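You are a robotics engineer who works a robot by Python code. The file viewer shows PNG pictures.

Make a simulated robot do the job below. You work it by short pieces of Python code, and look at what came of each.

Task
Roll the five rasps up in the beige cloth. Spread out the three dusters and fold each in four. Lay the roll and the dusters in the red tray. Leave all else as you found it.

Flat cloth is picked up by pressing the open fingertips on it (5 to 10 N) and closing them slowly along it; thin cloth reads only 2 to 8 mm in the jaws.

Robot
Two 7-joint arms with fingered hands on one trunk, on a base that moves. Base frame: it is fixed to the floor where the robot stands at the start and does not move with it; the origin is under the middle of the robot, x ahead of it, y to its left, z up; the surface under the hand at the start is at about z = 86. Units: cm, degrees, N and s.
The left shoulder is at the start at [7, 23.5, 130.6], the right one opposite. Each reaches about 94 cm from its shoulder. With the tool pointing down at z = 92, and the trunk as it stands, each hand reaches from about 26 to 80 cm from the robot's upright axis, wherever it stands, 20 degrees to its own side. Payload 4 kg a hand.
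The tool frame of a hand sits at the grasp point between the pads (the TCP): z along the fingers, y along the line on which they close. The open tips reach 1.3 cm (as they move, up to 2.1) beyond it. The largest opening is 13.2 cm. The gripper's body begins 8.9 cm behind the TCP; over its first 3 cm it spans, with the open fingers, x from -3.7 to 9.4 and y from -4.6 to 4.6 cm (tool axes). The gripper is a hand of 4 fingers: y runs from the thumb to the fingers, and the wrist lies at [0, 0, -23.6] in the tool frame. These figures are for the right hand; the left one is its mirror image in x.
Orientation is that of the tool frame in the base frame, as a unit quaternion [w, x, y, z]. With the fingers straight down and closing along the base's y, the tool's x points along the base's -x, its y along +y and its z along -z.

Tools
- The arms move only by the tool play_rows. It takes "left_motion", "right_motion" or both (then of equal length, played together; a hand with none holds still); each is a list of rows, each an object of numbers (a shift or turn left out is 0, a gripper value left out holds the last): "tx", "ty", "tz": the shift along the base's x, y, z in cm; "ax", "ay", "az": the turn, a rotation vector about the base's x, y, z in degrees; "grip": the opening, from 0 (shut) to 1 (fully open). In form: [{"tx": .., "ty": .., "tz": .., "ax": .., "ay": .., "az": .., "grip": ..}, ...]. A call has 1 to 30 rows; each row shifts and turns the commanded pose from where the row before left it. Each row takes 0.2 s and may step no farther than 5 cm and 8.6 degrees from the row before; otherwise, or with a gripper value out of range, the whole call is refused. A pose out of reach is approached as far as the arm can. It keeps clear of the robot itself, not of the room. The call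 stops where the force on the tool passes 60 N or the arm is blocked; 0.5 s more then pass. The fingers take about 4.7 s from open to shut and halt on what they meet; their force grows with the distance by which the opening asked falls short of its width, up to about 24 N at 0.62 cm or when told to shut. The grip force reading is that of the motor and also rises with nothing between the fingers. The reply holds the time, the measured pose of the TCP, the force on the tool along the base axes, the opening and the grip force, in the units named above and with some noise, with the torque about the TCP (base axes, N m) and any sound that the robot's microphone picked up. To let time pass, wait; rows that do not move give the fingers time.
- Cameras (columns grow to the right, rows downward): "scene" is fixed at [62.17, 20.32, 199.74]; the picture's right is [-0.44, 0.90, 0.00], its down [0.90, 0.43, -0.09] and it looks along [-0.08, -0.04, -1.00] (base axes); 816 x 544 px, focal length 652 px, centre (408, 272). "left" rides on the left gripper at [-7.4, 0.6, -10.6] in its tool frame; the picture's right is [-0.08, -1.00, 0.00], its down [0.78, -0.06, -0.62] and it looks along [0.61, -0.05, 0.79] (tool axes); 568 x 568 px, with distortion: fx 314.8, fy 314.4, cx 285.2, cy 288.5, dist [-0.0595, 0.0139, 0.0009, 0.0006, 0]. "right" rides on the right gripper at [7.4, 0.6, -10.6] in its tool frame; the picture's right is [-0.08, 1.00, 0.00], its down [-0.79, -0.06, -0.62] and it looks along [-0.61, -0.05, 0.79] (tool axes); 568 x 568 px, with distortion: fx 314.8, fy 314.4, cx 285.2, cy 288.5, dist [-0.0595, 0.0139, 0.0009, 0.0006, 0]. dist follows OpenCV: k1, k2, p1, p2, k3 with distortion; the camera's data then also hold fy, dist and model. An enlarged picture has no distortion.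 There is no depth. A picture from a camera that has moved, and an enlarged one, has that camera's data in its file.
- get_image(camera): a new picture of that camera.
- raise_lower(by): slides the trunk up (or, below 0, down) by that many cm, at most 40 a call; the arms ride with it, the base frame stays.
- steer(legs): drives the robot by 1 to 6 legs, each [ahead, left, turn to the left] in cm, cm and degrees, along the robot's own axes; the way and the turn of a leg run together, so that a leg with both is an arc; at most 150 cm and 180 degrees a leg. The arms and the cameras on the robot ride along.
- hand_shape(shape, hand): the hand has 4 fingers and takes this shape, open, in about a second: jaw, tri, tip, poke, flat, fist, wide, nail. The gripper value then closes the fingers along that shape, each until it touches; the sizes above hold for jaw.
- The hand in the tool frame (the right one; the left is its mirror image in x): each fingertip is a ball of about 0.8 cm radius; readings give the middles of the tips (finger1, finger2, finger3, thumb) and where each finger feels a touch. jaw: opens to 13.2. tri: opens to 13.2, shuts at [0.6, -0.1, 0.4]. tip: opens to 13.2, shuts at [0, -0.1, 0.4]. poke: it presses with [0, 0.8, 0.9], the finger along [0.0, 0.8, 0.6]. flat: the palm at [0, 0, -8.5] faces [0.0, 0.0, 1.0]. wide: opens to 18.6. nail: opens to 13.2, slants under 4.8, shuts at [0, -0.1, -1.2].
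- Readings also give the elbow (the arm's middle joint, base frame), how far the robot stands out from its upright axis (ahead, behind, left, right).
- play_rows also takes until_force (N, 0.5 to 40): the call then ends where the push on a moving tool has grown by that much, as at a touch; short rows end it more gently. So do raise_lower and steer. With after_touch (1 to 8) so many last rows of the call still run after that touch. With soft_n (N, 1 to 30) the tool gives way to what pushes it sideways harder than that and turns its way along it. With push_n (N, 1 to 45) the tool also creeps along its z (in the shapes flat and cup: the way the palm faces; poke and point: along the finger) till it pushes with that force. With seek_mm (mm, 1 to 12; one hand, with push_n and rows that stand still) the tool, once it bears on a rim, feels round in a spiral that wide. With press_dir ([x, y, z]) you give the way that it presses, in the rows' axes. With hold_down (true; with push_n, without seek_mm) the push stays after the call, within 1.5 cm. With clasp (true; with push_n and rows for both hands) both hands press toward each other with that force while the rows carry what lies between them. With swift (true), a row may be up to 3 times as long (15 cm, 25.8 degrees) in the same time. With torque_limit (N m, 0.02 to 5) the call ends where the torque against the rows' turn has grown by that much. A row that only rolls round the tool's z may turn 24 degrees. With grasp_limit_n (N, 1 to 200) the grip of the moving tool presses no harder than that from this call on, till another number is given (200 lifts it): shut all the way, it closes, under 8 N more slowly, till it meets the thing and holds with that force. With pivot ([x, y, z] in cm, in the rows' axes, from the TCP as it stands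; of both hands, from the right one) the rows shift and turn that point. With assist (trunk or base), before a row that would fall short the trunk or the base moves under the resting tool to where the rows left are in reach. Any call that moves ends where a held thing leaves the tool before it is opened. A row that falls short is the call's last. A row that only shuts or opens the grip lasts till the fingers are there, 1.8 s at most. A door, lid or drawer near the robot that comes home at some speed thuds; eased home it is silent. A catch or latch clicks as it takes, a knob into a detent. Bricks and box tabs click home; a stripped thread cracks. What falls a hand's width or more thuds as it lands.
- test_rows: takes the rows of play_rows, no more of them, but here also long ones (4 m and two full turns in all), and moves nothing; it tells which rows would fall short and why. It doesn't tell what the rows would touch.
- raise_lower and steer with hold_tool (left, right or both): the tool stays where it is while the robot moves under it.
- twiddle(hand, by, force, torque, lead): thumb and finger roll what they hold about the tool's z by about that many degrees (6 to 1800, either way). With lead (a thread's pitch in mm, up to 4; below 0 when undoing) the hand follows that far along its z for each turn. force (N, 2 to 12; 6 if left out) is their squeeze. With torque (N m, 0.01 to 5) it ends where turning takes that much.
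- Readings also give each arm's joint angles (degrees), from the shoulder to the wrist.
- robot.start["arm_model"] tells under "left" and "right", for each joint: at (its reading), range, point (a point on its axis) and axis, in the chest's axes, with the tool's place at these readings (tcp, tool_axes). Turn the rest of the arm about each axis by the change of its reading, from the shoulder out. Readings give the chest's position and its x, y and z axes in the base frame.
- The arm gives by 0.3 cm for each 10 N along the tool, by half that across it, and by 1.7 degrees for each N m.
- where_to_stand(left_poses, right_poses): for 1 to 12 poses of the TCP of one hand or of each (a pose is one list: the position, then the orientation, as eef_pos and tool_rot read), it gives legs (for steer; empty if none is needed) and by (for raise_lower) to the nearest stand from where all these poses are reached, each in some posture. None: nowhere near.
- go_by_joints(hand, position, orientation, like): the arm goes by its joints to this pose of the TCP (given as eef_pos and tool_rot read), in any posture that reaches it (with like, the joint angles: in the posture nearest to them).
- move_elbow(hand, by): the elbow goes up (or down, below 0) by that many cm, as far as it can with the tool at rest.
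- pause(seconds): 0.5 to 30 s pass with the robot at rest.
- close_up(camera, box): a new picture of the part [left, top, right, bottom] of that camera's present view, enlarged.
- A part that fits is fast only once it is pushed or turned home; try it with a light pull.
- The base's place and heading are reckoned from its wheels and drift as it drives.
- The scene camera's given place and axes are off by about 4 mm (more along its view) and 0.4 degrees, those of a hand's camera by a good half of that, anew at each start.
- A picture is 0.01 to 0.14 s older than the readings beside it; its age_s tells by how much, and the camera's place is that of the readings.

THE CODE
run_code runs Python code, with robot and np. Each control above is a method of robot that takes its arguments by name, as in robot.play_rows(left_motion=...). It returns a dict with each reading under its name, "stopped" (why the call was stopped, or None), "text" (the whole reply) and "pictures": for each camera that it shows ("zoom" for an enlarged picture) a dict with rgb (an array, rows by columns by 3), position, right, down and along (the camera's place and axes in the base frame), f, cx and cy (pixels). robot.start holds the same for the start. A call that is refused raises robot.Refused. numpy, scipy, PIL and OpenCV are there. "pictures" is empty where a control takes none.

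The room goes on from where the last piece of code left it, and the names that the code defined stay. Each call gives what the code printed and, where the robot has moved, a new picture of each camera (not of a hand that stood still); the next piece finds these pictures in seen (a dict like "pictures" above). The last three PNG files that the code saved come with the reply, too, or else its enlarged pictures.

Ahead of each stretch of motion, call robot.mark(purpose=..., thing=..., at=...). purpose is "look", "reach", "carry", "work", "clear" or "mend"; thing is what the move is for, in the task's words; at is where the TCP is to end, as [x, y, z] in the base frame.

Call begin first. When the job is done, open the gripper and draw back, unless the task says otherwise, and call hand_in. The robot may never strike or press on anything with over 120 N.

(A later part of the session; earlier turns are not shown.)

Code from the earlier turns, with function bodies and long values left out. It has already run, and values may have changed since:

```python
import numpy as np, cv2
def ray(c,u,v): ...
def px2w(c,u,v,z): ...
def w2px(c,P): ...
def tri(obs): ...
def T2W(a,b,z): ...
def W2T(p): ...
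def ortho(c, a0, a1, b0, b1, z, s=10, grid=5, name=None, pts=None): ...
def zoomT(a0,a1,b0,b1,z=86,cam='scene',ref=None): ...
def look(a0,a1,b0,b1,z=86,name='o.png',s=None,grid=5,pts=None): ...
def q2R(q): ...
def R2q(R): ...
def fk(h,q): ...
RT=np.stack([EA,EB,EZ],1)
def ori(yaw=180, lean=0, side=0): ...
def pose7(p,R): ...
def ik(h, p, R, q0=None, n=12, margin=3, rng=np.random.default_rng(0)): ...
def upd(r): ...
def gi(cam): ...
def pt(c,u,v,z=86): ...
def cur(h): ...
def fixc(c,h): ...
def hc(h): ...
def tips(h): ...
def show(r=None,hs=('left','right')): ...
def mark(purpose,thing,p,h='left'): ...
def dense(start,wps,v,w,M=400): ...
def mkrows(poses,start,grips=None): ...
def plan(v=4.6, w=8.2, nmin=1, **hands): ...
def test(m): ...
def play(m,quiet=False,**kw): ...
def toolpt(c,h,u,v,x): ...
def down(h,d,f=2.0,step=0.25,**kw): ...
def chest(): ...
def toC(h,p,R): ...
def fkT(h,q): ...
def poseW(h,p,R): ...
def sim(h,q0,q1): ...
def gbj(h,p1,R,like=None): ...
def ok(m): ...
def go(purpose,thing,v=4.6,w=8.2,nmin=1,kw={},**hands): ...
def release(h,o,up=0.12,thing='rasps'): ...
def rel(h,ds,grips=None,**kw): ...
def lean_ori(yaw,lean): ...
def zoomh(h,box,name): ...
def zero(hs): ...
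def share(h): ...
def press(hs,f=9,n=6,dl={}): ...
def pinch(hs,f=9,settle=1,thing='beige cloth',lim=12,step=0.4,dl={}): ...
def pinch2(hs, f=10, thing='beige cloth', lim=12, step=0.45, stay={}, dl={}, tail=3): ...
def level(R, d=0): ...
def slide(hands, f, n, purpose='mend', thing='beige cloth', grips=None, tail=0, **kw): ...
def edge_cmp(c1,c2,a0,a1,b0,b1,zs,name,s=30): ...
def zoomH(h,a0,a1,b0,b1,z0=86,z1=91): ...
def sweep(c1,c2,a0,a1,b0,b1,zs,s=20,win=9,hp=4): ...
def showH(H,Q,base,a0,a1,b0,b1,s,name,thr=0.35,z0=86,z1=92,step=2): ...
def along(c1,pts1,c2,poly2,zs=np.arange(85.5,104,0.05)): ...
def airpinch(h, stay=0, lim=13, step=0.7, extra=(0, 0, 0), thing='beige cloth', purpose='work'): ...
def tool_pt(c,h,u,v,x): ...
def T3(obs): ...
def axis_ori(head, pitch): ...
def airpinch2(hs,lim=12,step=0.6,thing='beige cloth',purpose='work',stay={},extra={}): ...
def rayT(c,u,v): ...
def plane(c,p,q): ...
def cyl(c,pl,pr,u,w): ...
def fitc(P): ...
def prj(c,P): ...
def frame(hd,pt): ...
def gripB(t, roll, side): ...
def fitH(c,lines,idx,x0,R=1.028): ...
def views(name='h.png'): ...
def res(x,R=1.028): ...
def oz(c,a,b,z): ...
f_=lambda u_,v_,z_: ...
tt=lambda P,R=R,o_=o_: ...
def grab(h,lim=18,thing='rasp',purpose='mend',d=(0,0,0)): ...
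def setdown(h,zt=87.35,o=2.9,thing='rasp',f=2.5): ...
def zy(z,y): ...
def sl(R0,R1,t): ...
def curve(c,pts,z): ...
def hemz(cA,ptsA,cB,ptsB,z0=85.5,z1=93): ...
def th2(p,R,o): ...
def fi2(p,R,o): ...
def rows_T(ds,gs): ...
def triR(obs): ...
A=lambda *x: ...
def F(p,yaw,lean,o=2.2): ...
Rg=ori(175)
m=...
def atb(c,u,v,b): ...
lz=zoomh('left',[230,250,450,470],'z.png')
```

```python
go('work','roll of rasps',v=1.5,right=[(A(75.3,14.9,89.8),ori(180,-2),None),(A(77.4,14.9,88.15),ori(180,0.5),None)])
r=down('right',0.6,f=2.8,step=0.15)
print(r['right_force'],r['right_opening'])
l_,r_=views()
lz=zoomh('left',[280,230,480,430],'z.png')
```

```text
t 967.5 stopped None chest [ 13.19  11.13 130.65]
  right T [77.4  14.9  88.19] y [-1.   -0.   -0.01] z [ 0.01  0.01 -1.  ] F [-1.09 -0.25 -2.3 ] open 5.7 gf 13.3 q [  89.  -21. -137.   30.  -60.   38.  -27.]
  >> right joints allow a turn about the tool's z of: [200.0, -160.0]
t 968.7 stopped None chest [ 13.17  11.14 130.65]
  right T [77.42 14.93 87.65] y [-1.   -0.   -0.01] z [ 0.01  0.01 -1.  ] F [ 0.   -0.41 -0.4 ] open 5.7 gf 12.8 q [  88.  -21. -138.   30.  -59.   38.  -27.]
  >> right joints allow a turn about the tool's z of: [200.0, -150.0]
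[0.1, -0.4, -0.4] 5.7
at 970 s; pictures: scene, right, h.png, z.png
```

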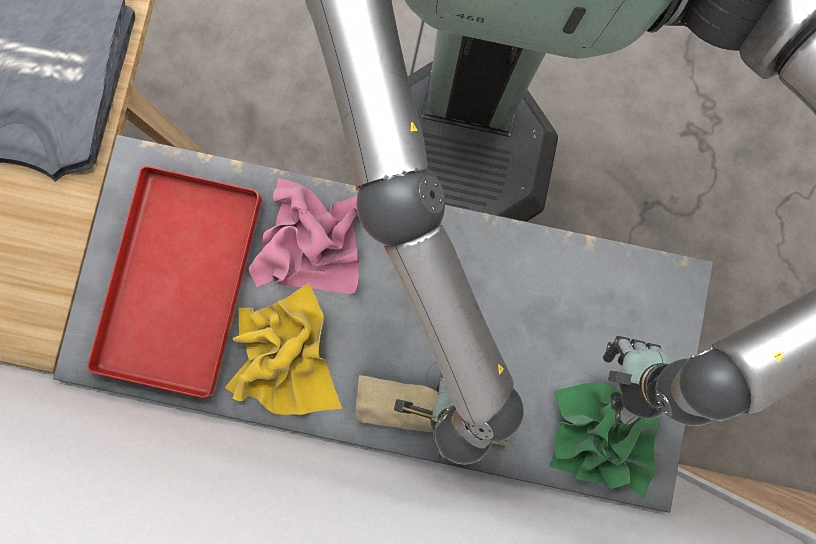

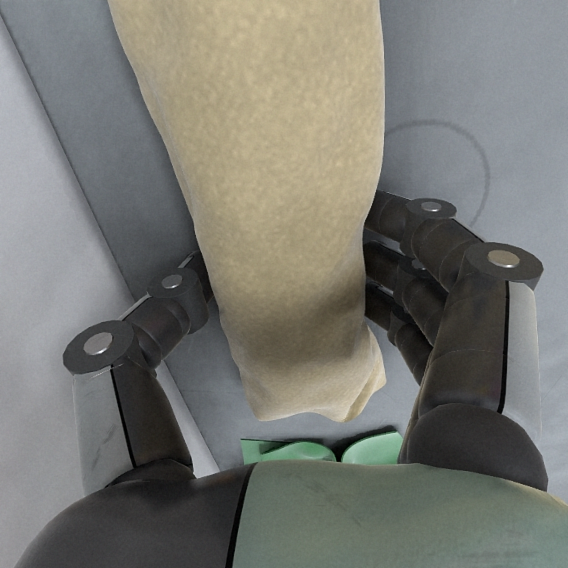

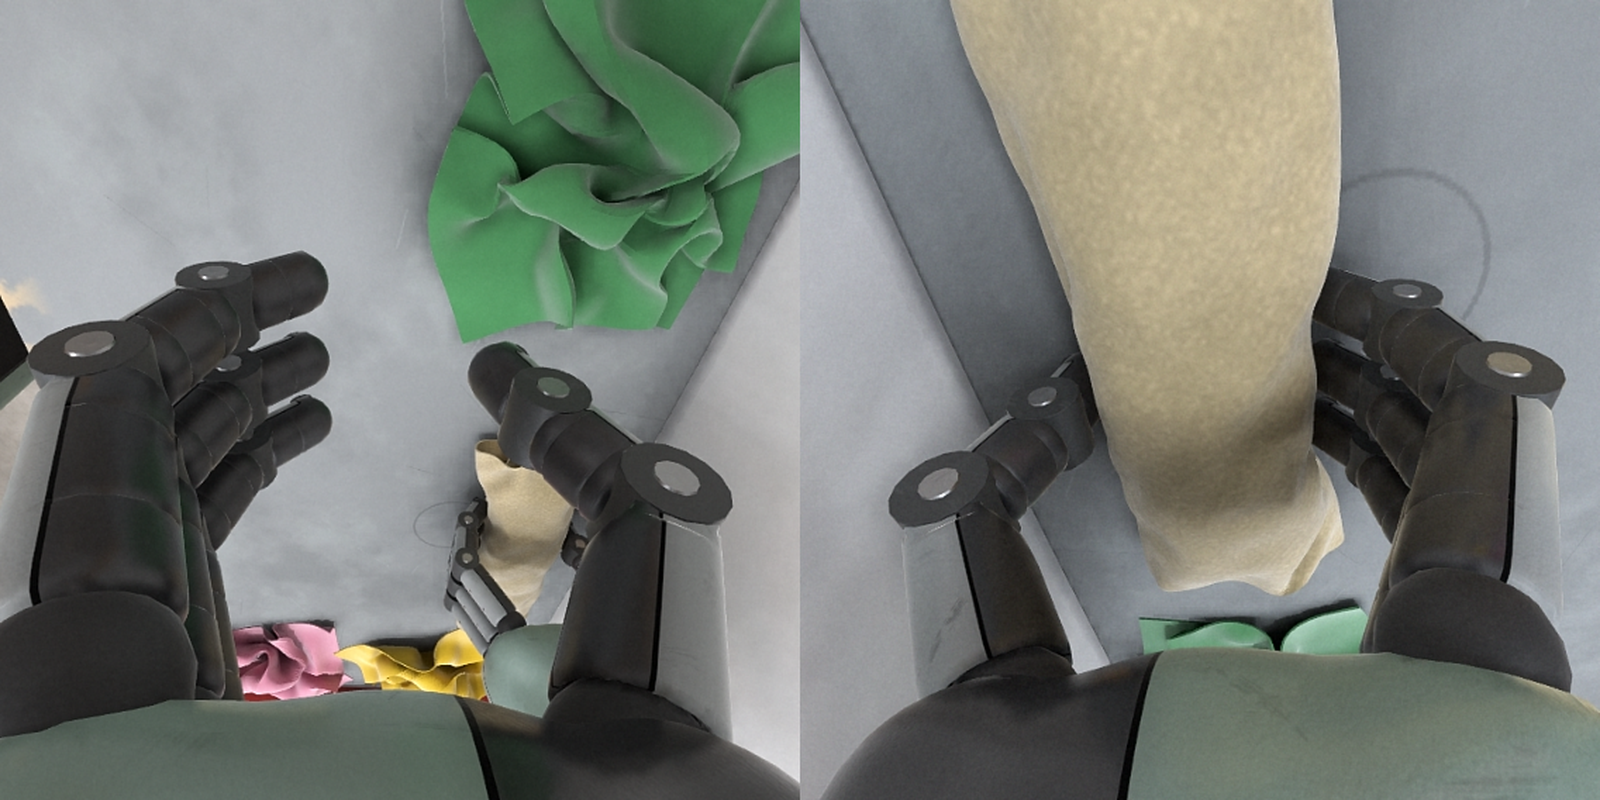

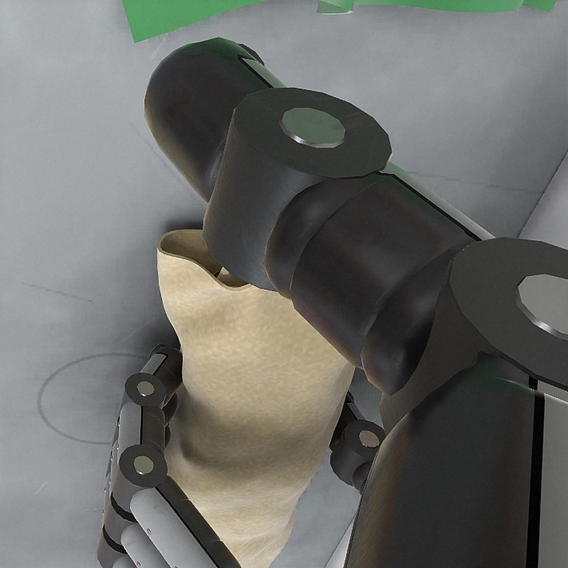

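```python
mark('clear','roll of rasps',A(75,14.9,96),'right')
r=upd(robot.play_rows(right_motion=[{'tz':-0.08},{'grip':6.3/13.2},{'grip':7.0/13.2},{'grip':8.2/13.2}]));show(r,['right'])
go('clear','roll of rasps',v=3,right=[(A(77.4,14.9,91),ori(180),None),(A(76,14.5,95),ori(180),None),(A(71,13,98),ori(180),None)])
c,o=look(42,88,-28,56,z=87.5,name='o.png')
c1,o=look(42,66,-27,-1,z=87.5,name='o1.png',grid=2)
c2,o=look(60,86,-27,-1,z=87.5,name='o2.png',grid=2)
```

```text
t 972.1 stopped None chest [ 13.15  11.13 130.65]
  right T [77.47 14.89 87.5 ] y [-1.   -0.   -0.01] z [ 0.01  0.01 -1.  ] F [-0.22  0.36  0.3 ] open 7.96 gf 0.1 q [  88.  -22. -139.   29.  -58.   39.  -26.]
  >> left_mean force: [-0.29, -0.52, 0.17] | right_mean force: [-0.47, 0.03, 0.58] | right joints allow a turn about the tool's z of: [200.0, -150.0]
t 974.6 stopped None chest [ 13.15  11.12 130.66]
  right T [70.9  12.97 97.97] y [-1.   -0.01 -0.  ] z [ 0. -0. -1.] F [-0.14 -0.58  0.9 ] open 8.01 gf 0.0 q [ 104.   -3. -116.   69.  -69.   22.  -17.]
  >> right joints allow a turn about the tool's z of: [190.0, -180.0]
at 975 s; pictures: scene, right, o.png, o1.png, o2.png
```

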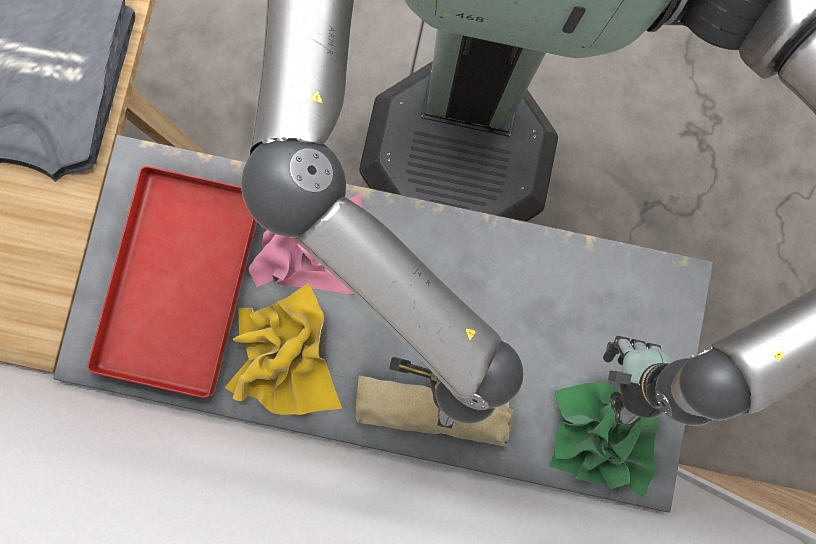

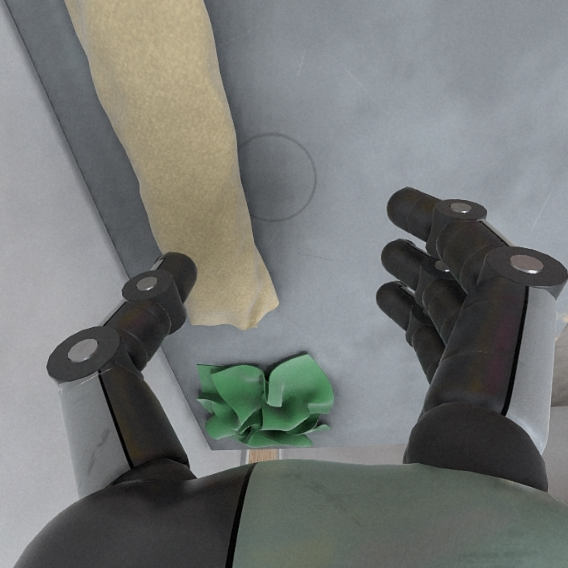

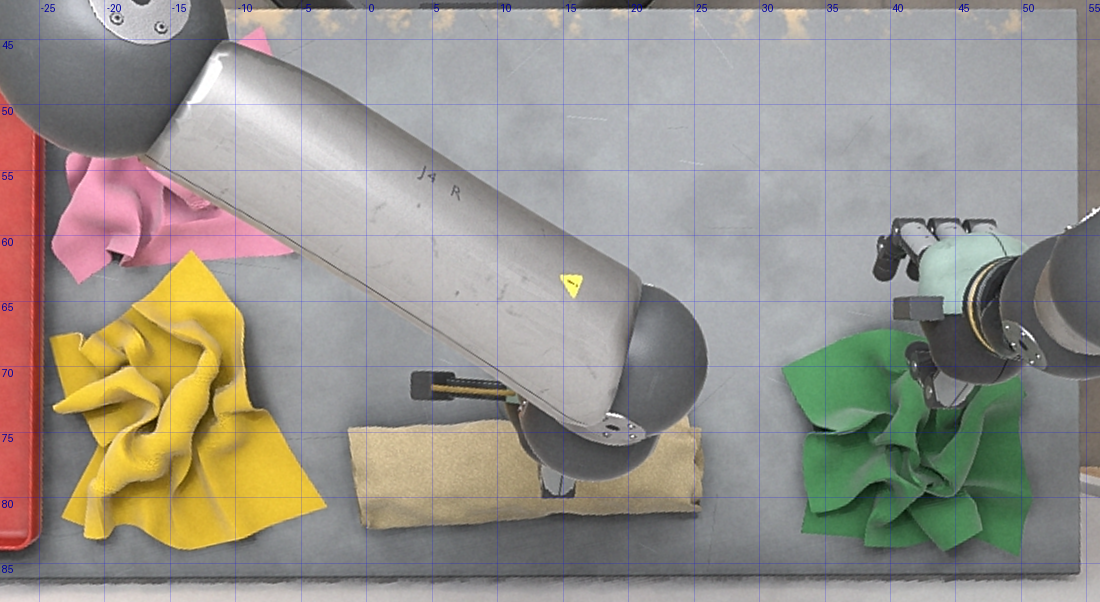

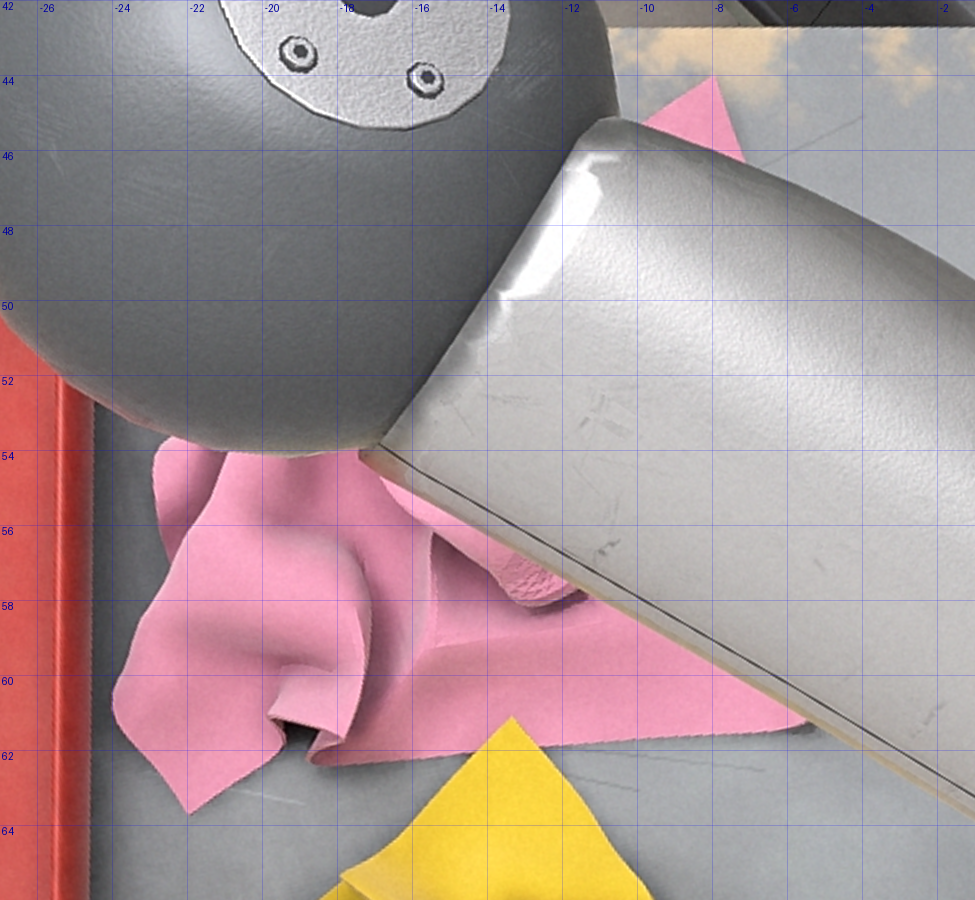

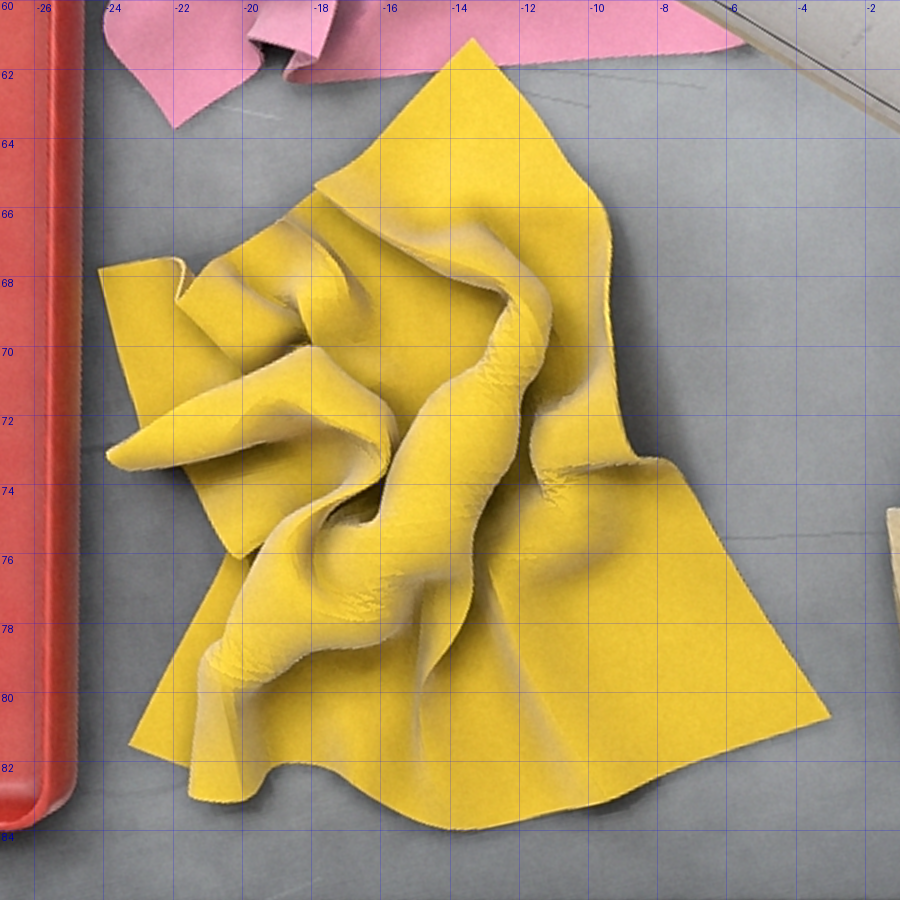

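```python
c1,o=look(64,87,29,54,z=87,name='o1.png',grid=2)
lz=zoomh('left',[290,0,568,278],'z.png')
rz=zoomh('right',[185,325,345,485],'z2.png')
```

```text
at 975 s; pictures: o1.png, z.png, z2.png
```

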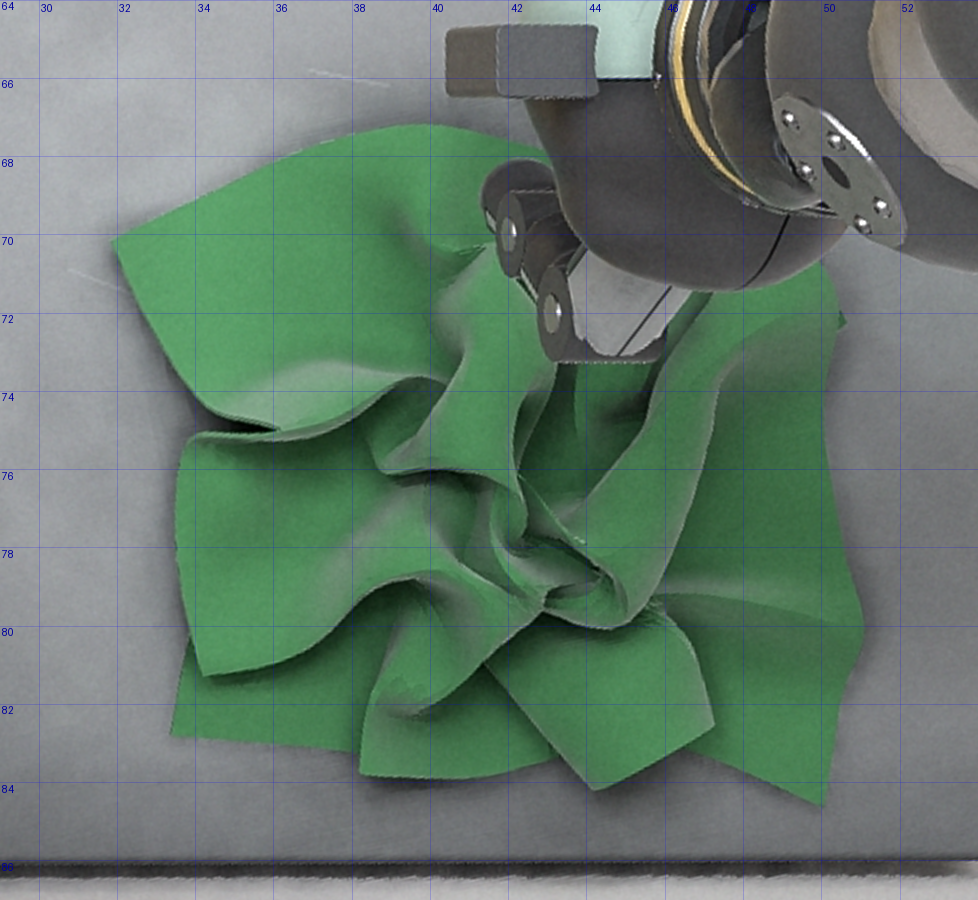

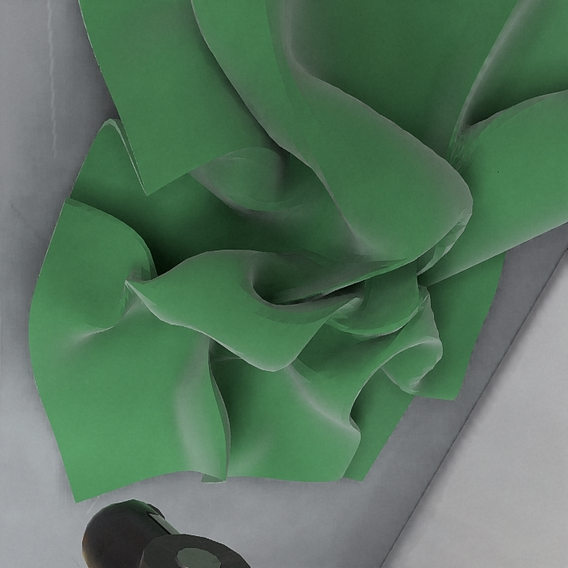

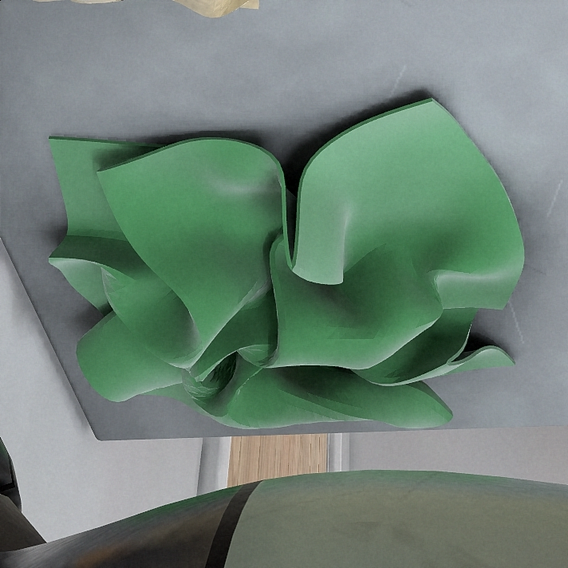

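```python
Rs=ori(198)
go('reach','green duster',v=4,left=[(A(69.5,36.8,94),ori(190),1.8),(A(71.0,36.0,88.6),Rs,1.8)],right=[(A(60,9,98),ori(185),3.6),(A(52,6,97),ori(190),3.6)])
zero(['left']);down('left',1.5,f=3,step=0.3)
print(tips('left'))
l_,r_=views()
```

```text
t 977.2 stopped None chest [ 13.13  11.02 130.61]
  left T [70.99 35.99 88.62] y [-0.95 -0.31  0.  ] z [-0.  0. -1.] F [-0.44 -0.1   0.1 ] open 1.79 gf 0.1 q [  98.   35. -123.   85.  -62.    8.  -22.]
  right T [51.98  5.95 97.03] y [-0.99 -0.17  0.  ] z [-0.   -0.01 -1.  ] F [-0.14 -0.17  0.3 ] open 3.5 gf 0.1 q [ 106.   15. -110.  120.  -69.    5.    4.]
  >> left joints allow a turn about the tool's z of: [160.0, -200.0] | right joints allow a turn about the tool's z of: [170.0, -180.0]
t 979.0 stopped stopped in row 5 (left hand): the force on the tool changed by as much as was asked; the commanded pose now lies on the row's line, as far along as the tool got chest [ 13.12  11.02 130.61]
  left T [71.   36.   87.31] y [-0.95 -0.31  0.01] z [-0.01 -0.   -1.  ] F [-0.1   0.02  1.2 ] open 1.79 gf 0.1 q [  96.   34. -123.   84.  -61.    8.  -22.]
  >> left joints allow a turn about the tool's z of: [160.0, -200.0] | stopped in row 5 (left hand): the force on the tool changed by as much as was asked; the commanded pose now lies on the row's line, as far along as the tool got
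[[68.6  37.63 86.8 ]
 [69.35 35.45 86.79]
 [70.1  33.25 86.82]
 [72.65 36.54 87.02]]
at 979 s; pictures: scene, right, left, h.png
```

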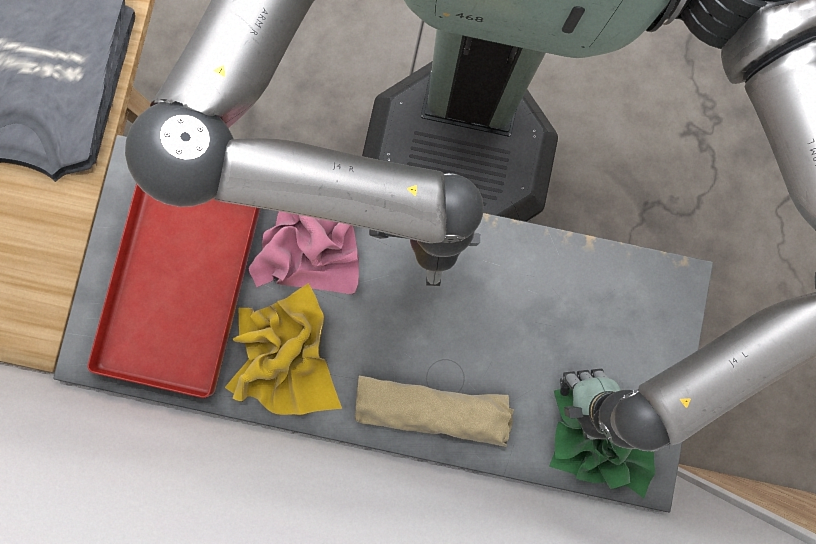

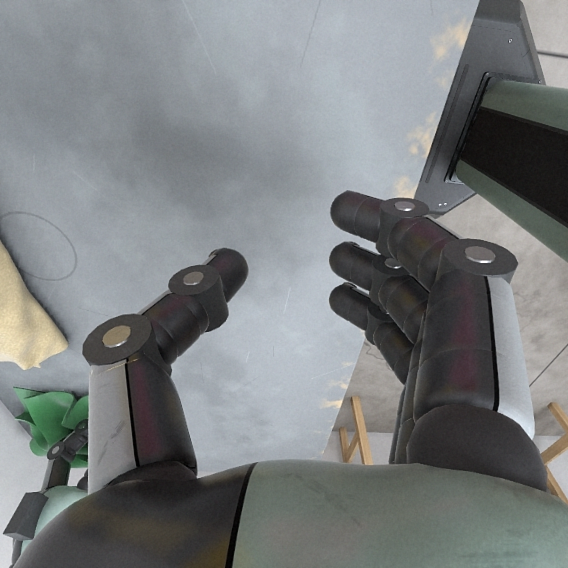

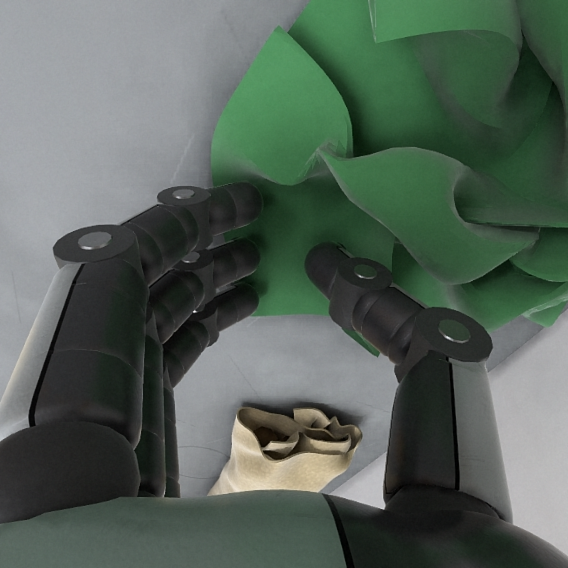

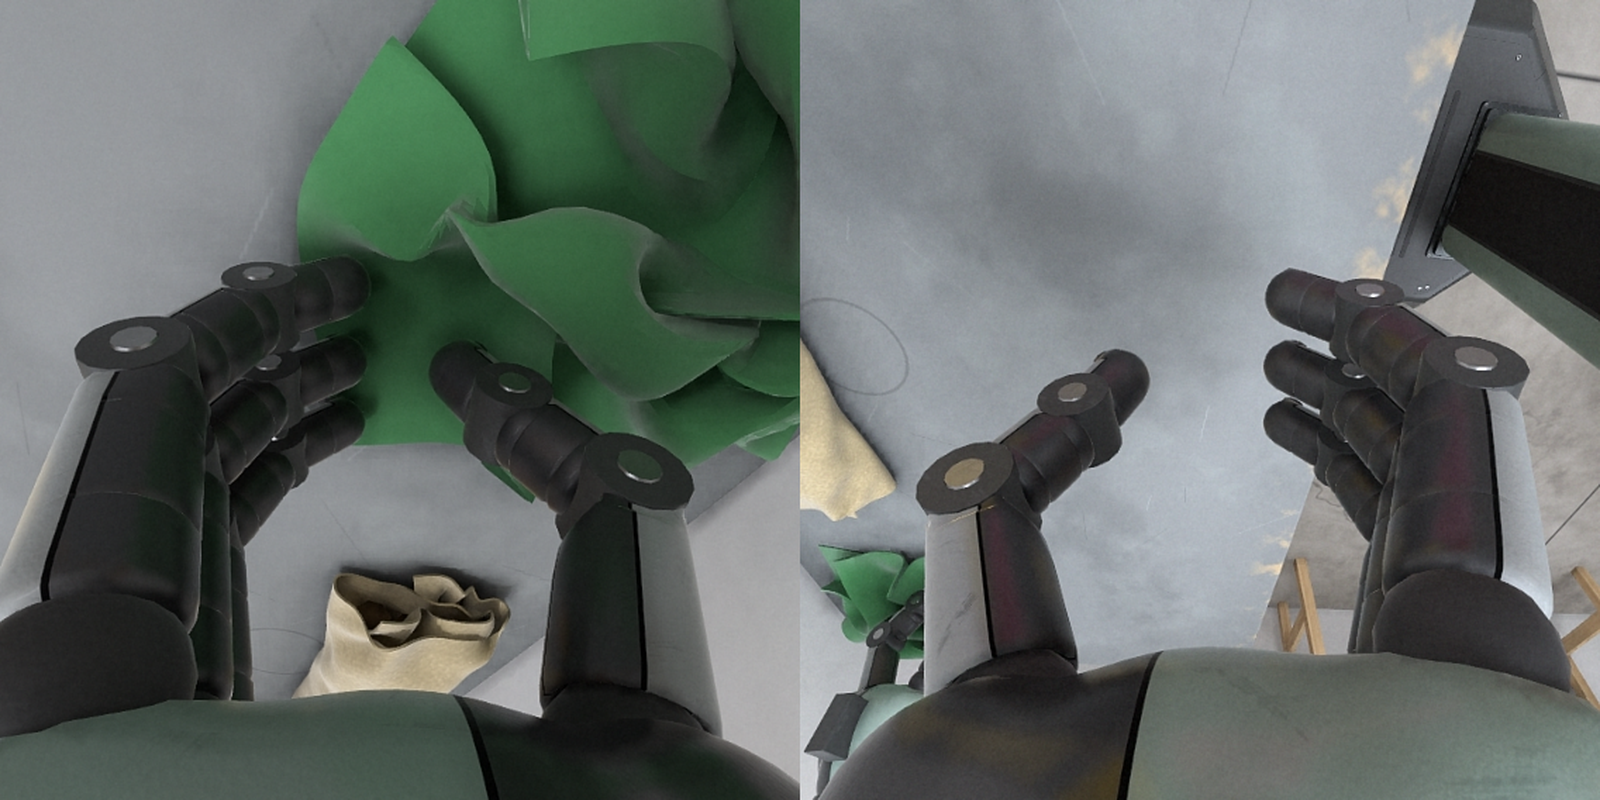

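```python
lz=zoomh('left',[215,375,385,495],'z.png')
ds=[(-0.8,-0.3,0),(-1.7,-0.7,0),(-2.5,-1.2,0),(-2.8,-1.9,0),(-2.8,-2.3,0),(-2.6,-2.4,0),(-2.1,-2.1,0),(-1.2,-1.3,0),(-0.5,-0.6,0)]
mark('carry','green duster',cur('left')[0]+np.sum(ds,0),'left')
r=rel('left',ds,push_n=6)
```

```text
t 981.4 stopped None chest [ 13.01  10.98 130.63]
  left T [54.06 23.15 87.42] y [-0.95 -0.31  0.  ] z [-0.  0. -1.] F [1.54 1.69 9.1 ] open 1.73 gf 0.1 q [  92.   31. -116.  118.  -67.  -10.   13.]
  >> left joints allow a turn about the tool's z of: [190.0, -160.0]
at 982 s; pictures: scene, left, z.png
```

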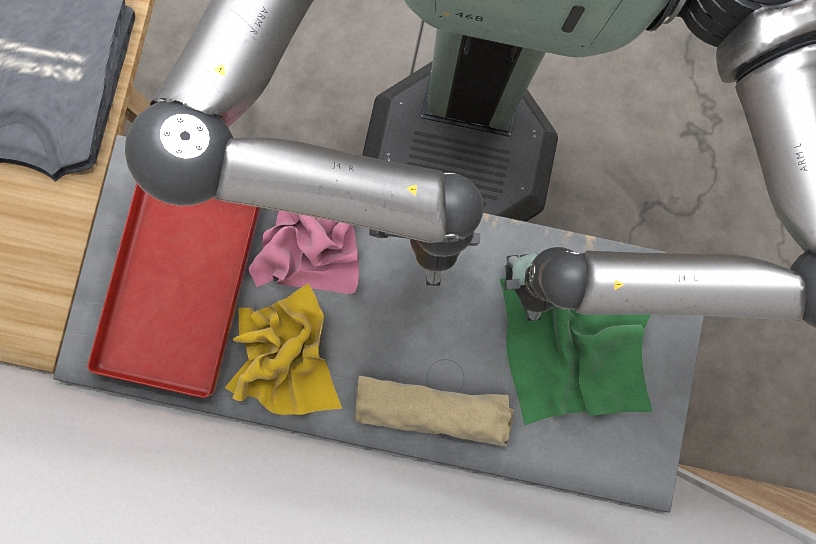

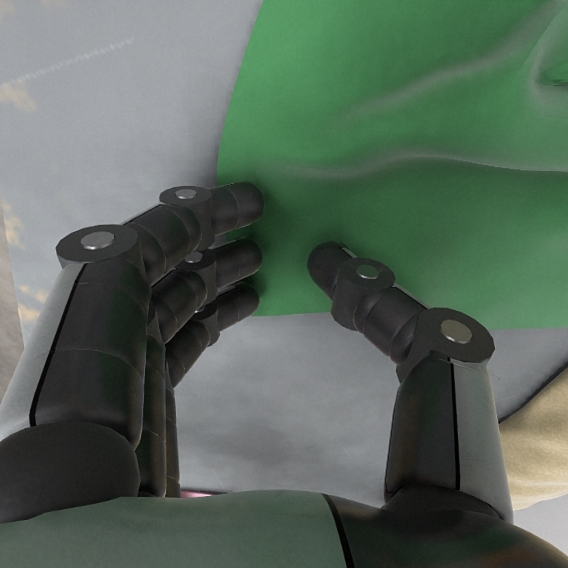

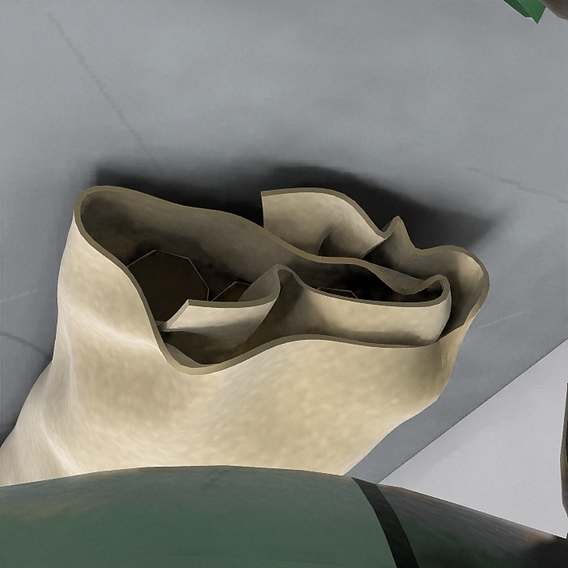

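```python
c1,o=look(44,84,14,56,z=86.3,name='o1.png',grid=2)
l_,r_=views()
```

```text
at 982 s; pictures: o1.png, h.png
```

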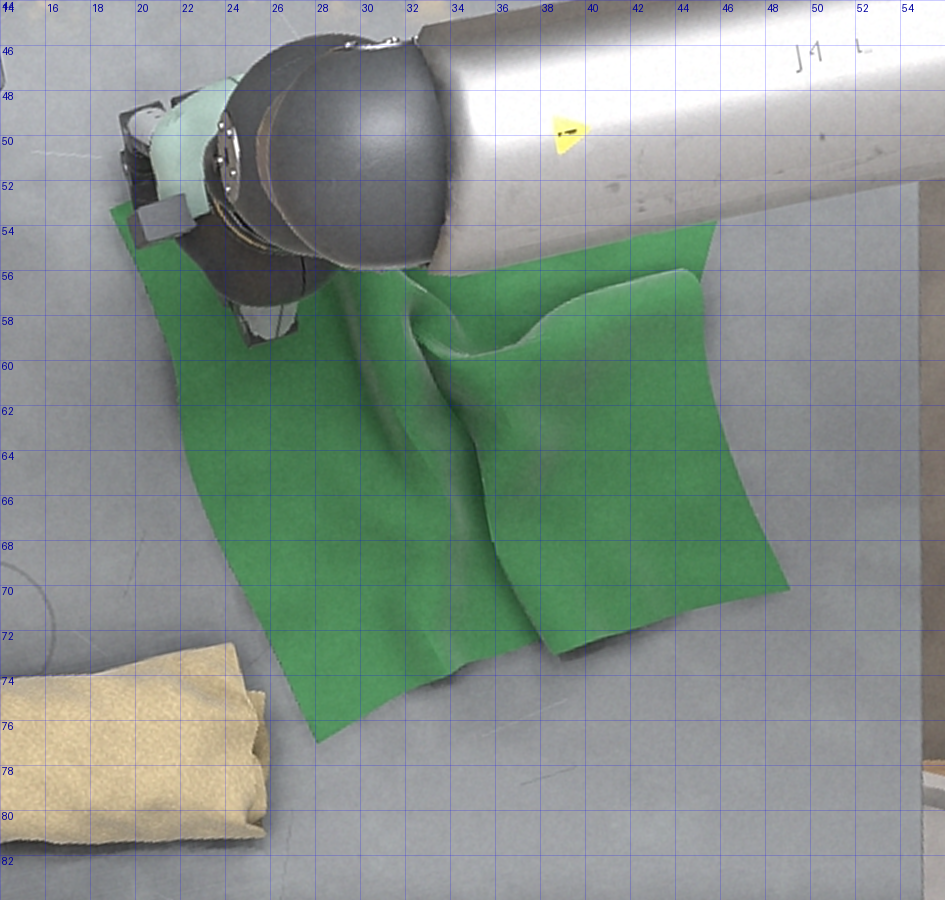

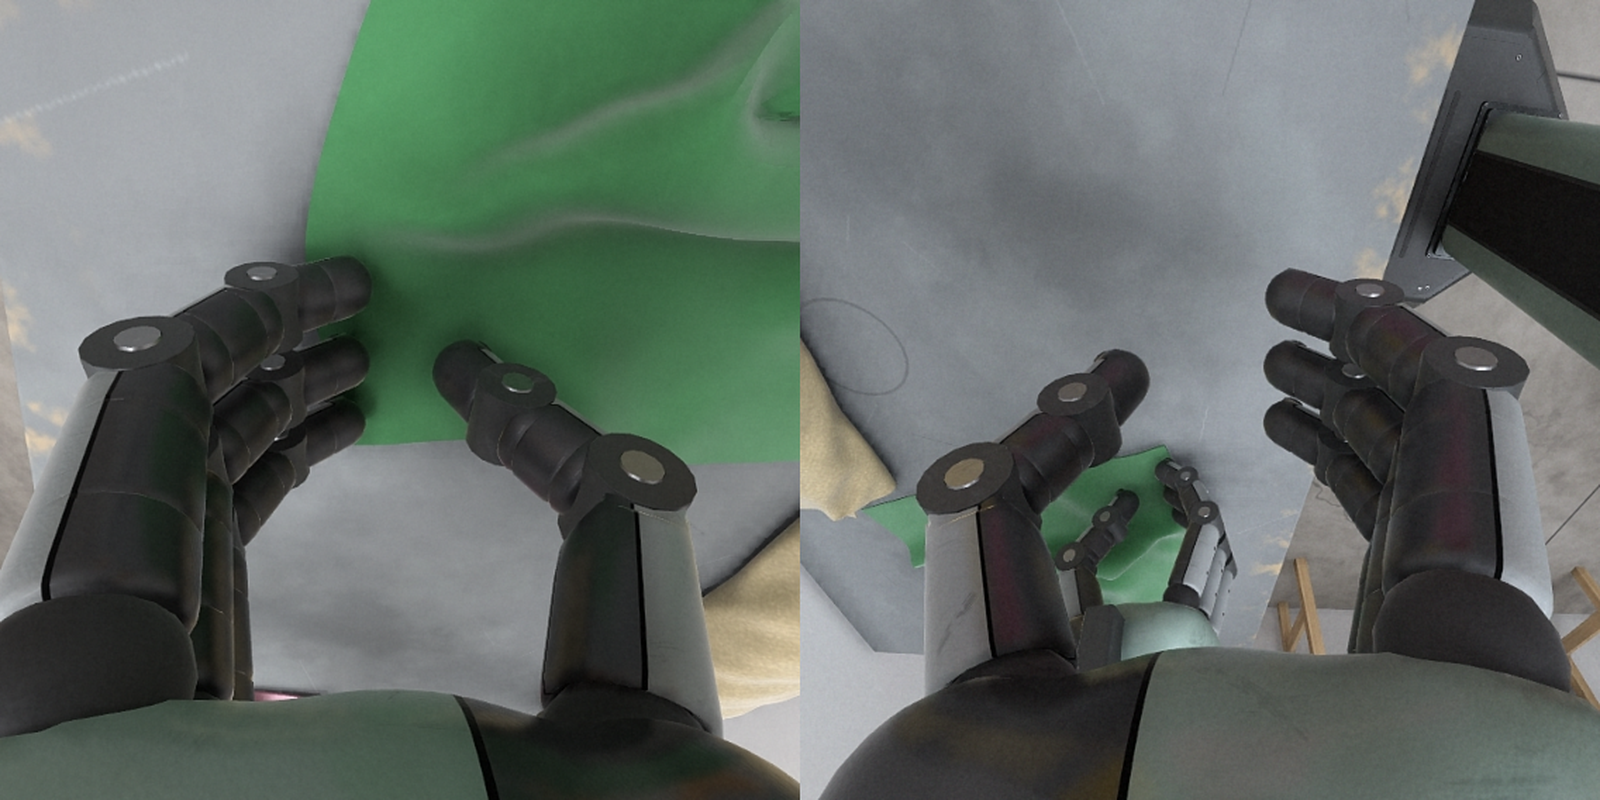

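```python
go('reach','green duster',v=4.2,left=[(A(54.3,23.6,90.5),ori(198),None),(A(60,34,94.5),ori(198),None),(A(66.3,44,93.5),ori(200),None),(A(67.3,45.6,91),ori(200),None)])
c1,o=look(40,84,14,56,z=86.3,name='o1.png',grid=2)
l_,r_=views()
```

```text
t 984.0 stopped None chest [ 13.09  11.07 130.52]
  left T [67.22 45.72 90.67] y [-0.94 -0.34  0.  ] z [-0.   -0.01 -1.  ] F [-0.32 -0.03  0.4 ] open 1.68 gf 0.1 q [ 100.   51. -122.   92.  -66.    6.  -30.]
  >> left joints allow a turn about the tool's z of: [150.0, -210.0]
at 984 s; pictures: scene, left, o1.png, h.png
```

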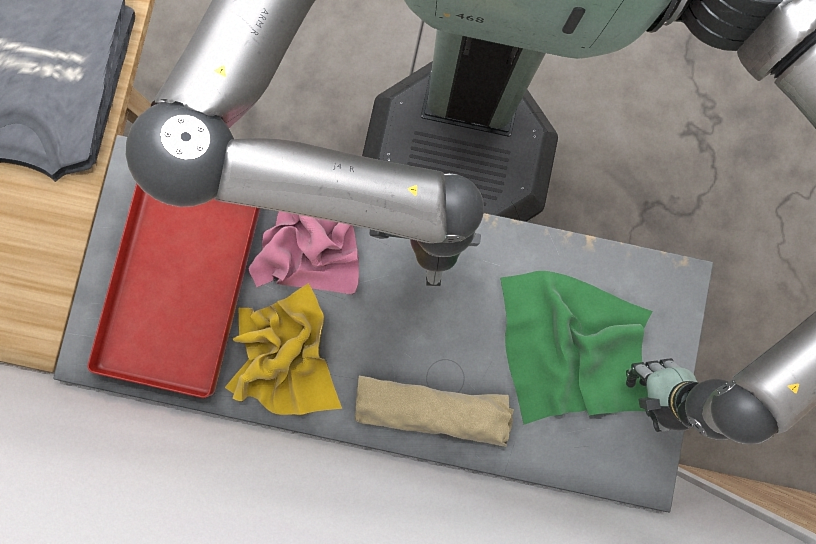

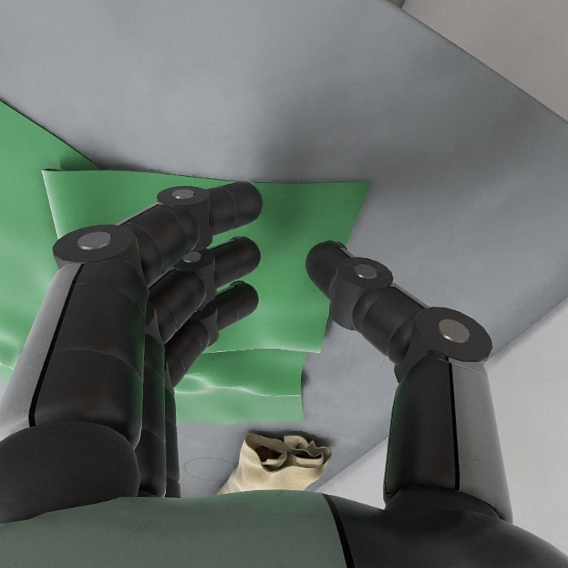

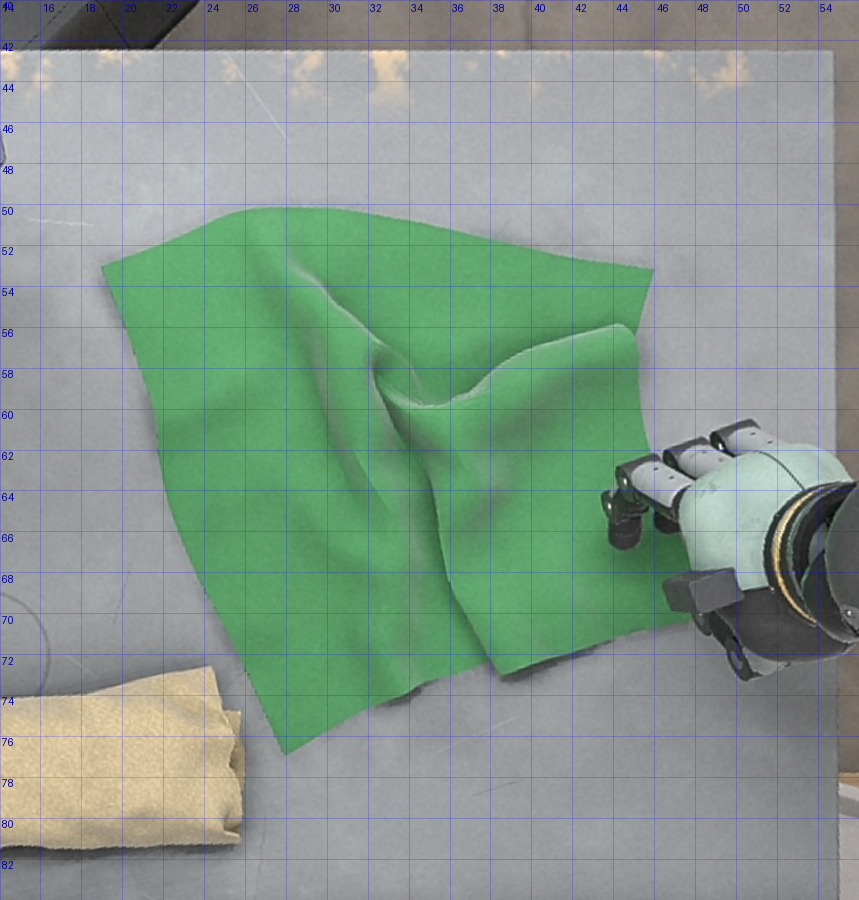

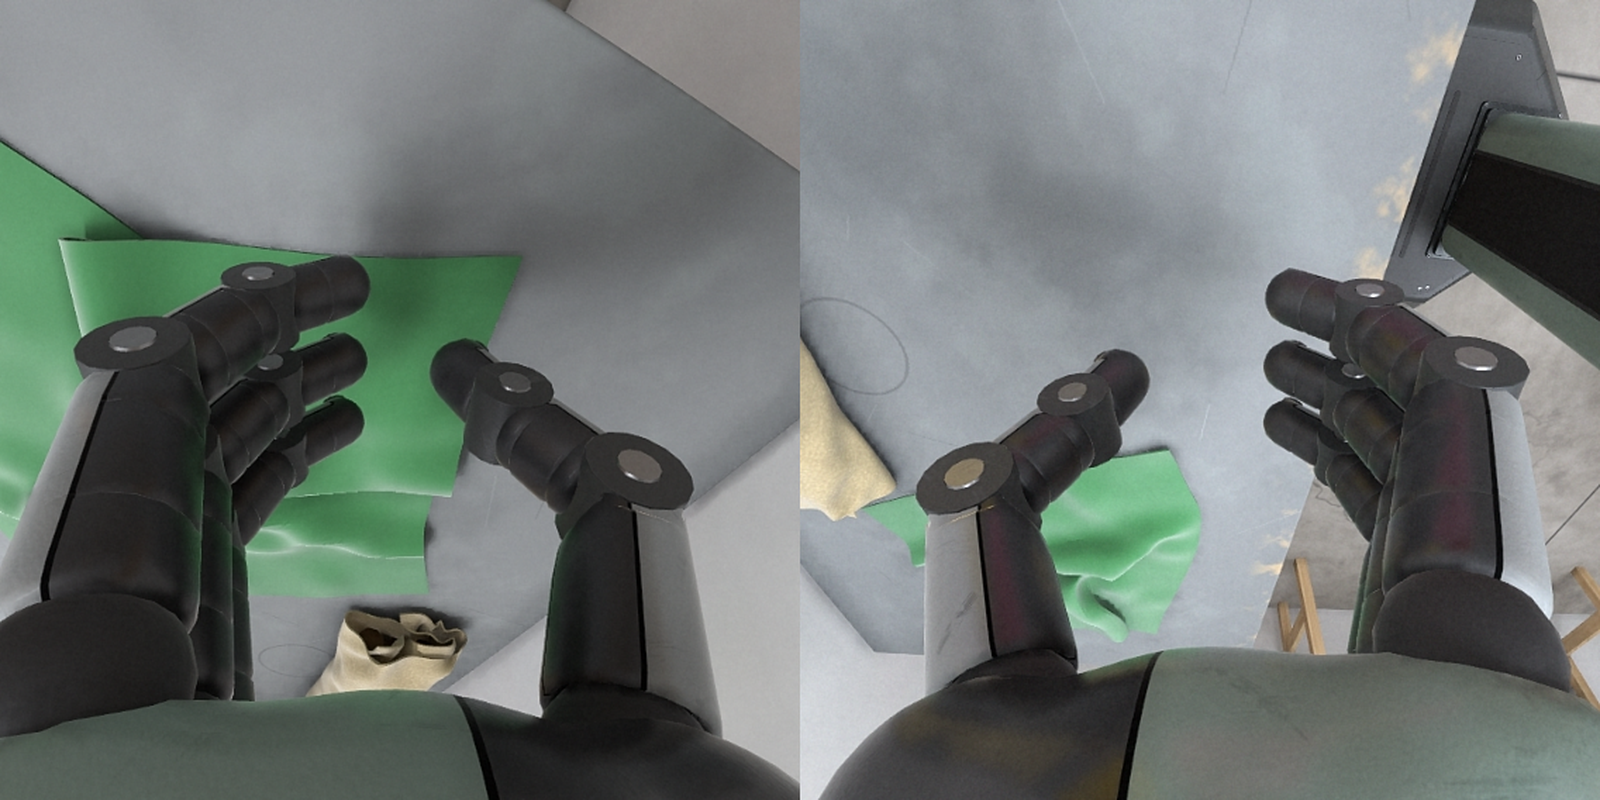

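```python
Rr=ori(174,14);pf=A(54.0,41.6,87.9)
go('reach','green duster',v=4.4,left=[(A(67.3,45.6,88.0),ori(200),None)],right=[(A(51,25,96),ori(182,8),1.4),(fi2(pf+[-0.5,-1,4],Rr,1.4),Rr,1.4),(fi2(pf,Rr,1.4),Rr,1.4)])
print(tips('right'))
zero(['left','right'])
mark('work','green duster',cur('right')[0],'right')
r=upd(robot.play_rows(left_motion=[{'tz':-0.25}]*2,right_motion=[{'tz':-0.3}]*2,until_force=3));show(r,['left','right'])
l_,r_=views()
```

```text
TEST 12 right hand would fall short: row 8, 9, 10, 11 (row 8: joint 2, 5 at its end (1 is at the shoulder); short by 3.1 cm and 2.0 degrees; no clear posture reaches the last pose from here; it does with the base 0.0 cm ahead and 20.0 to the left; it does with the tool turned by [29.0, 4.0, 7.0] degrees about the base axes; with assist the robot looks for a place from which the rows are in reach)
left fingertips at the last pose, as now bent (base frame): [[51.0, 62.3, 87.5], [52.3, 60.4, 87.4], [53.6, 58.5, 87.4], [55.2, 62.3, 87.6]]
right fingertips at the last pose, as now bent (base frame): [[41.3, 52.5, 87.9], [41.0, 54.8, 87.9], [40.7, 57.1, 88.0], [46.1, 55.4, 89.4]]
Traceback (most recent call last):
  File "code372", line 2, in <module>
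    go('reach','green duster',v=4.4,left=[(A(67.3,45.6,88.0),ori(200),None)],right=[(A(51,25,96),ori(182,8),1.4),(fi2(pf+[-0.5,-1,4],Rr,1.4),Rr,1.4),(fi2(pf,Rr,1.4),Rr,1.4)])
    ~~^^^^^^^^^^^^^^^^^^^^^^^^^^^^^^^^^^^^^^^^^^^^^^^^^^^^^^^^^^^^^^^^^^^^^^^^^^^^^^^^^^^^^^^^^^^^^^^^^^^^^^^^^^^^^^^^^^^^^^^^^^^^^^^^^^^^^^^^^^^^^^^^^^^^^^^^^^^^^^^^^^^^^^^^
  File "code22", line 21, in go
    if not ok(m): raise RuntimeError('not in reach')
                  ^^^^^^^^^^^^^^^^^^^^^^^^^^^^^^^^^^
RuntimeError: not in reach
at 984 s; pictures: scene
```

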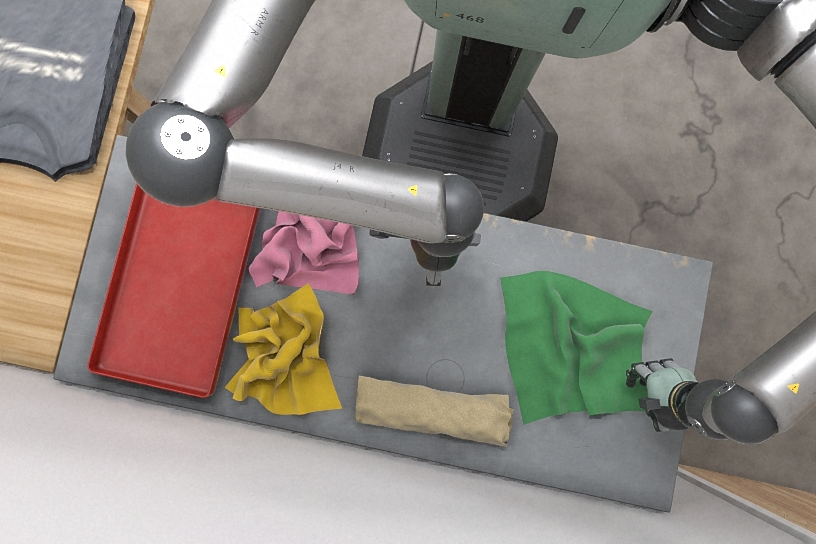

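```python
def reach(h,p,R,via=None):
    p0,R0=cur(h);poses=[]
    n=4
    for i in range(1,n+1):
        t=i/n;q=p0+(A(*p)-p0)*t;q[2]+=4*np.sin(np.pi*t);poses.append((q,sl(R0,R,t)))
    rows=mkrows(poses,(p0,R0),[None]*n)
    r=robot.test_rows(**{h+'_motion':rows});t=r['text']
    return ('fall short' not in t.split('\n')[0]) or ('no row' in t.split('\n')[0]),t
print(reach('right',(50,20,87.5),ori(180)))
```

```text
(True, 'every row is in reach\nright fingertips at the last pose, as now bent (base frame): [[41.3, 30.1, 87.4], [40.7, 32.3, 87.3], [40.2, 34.6, 87.3], [45.9, 33.6, 87.5]]')
at 984 s; pictures: scene
```

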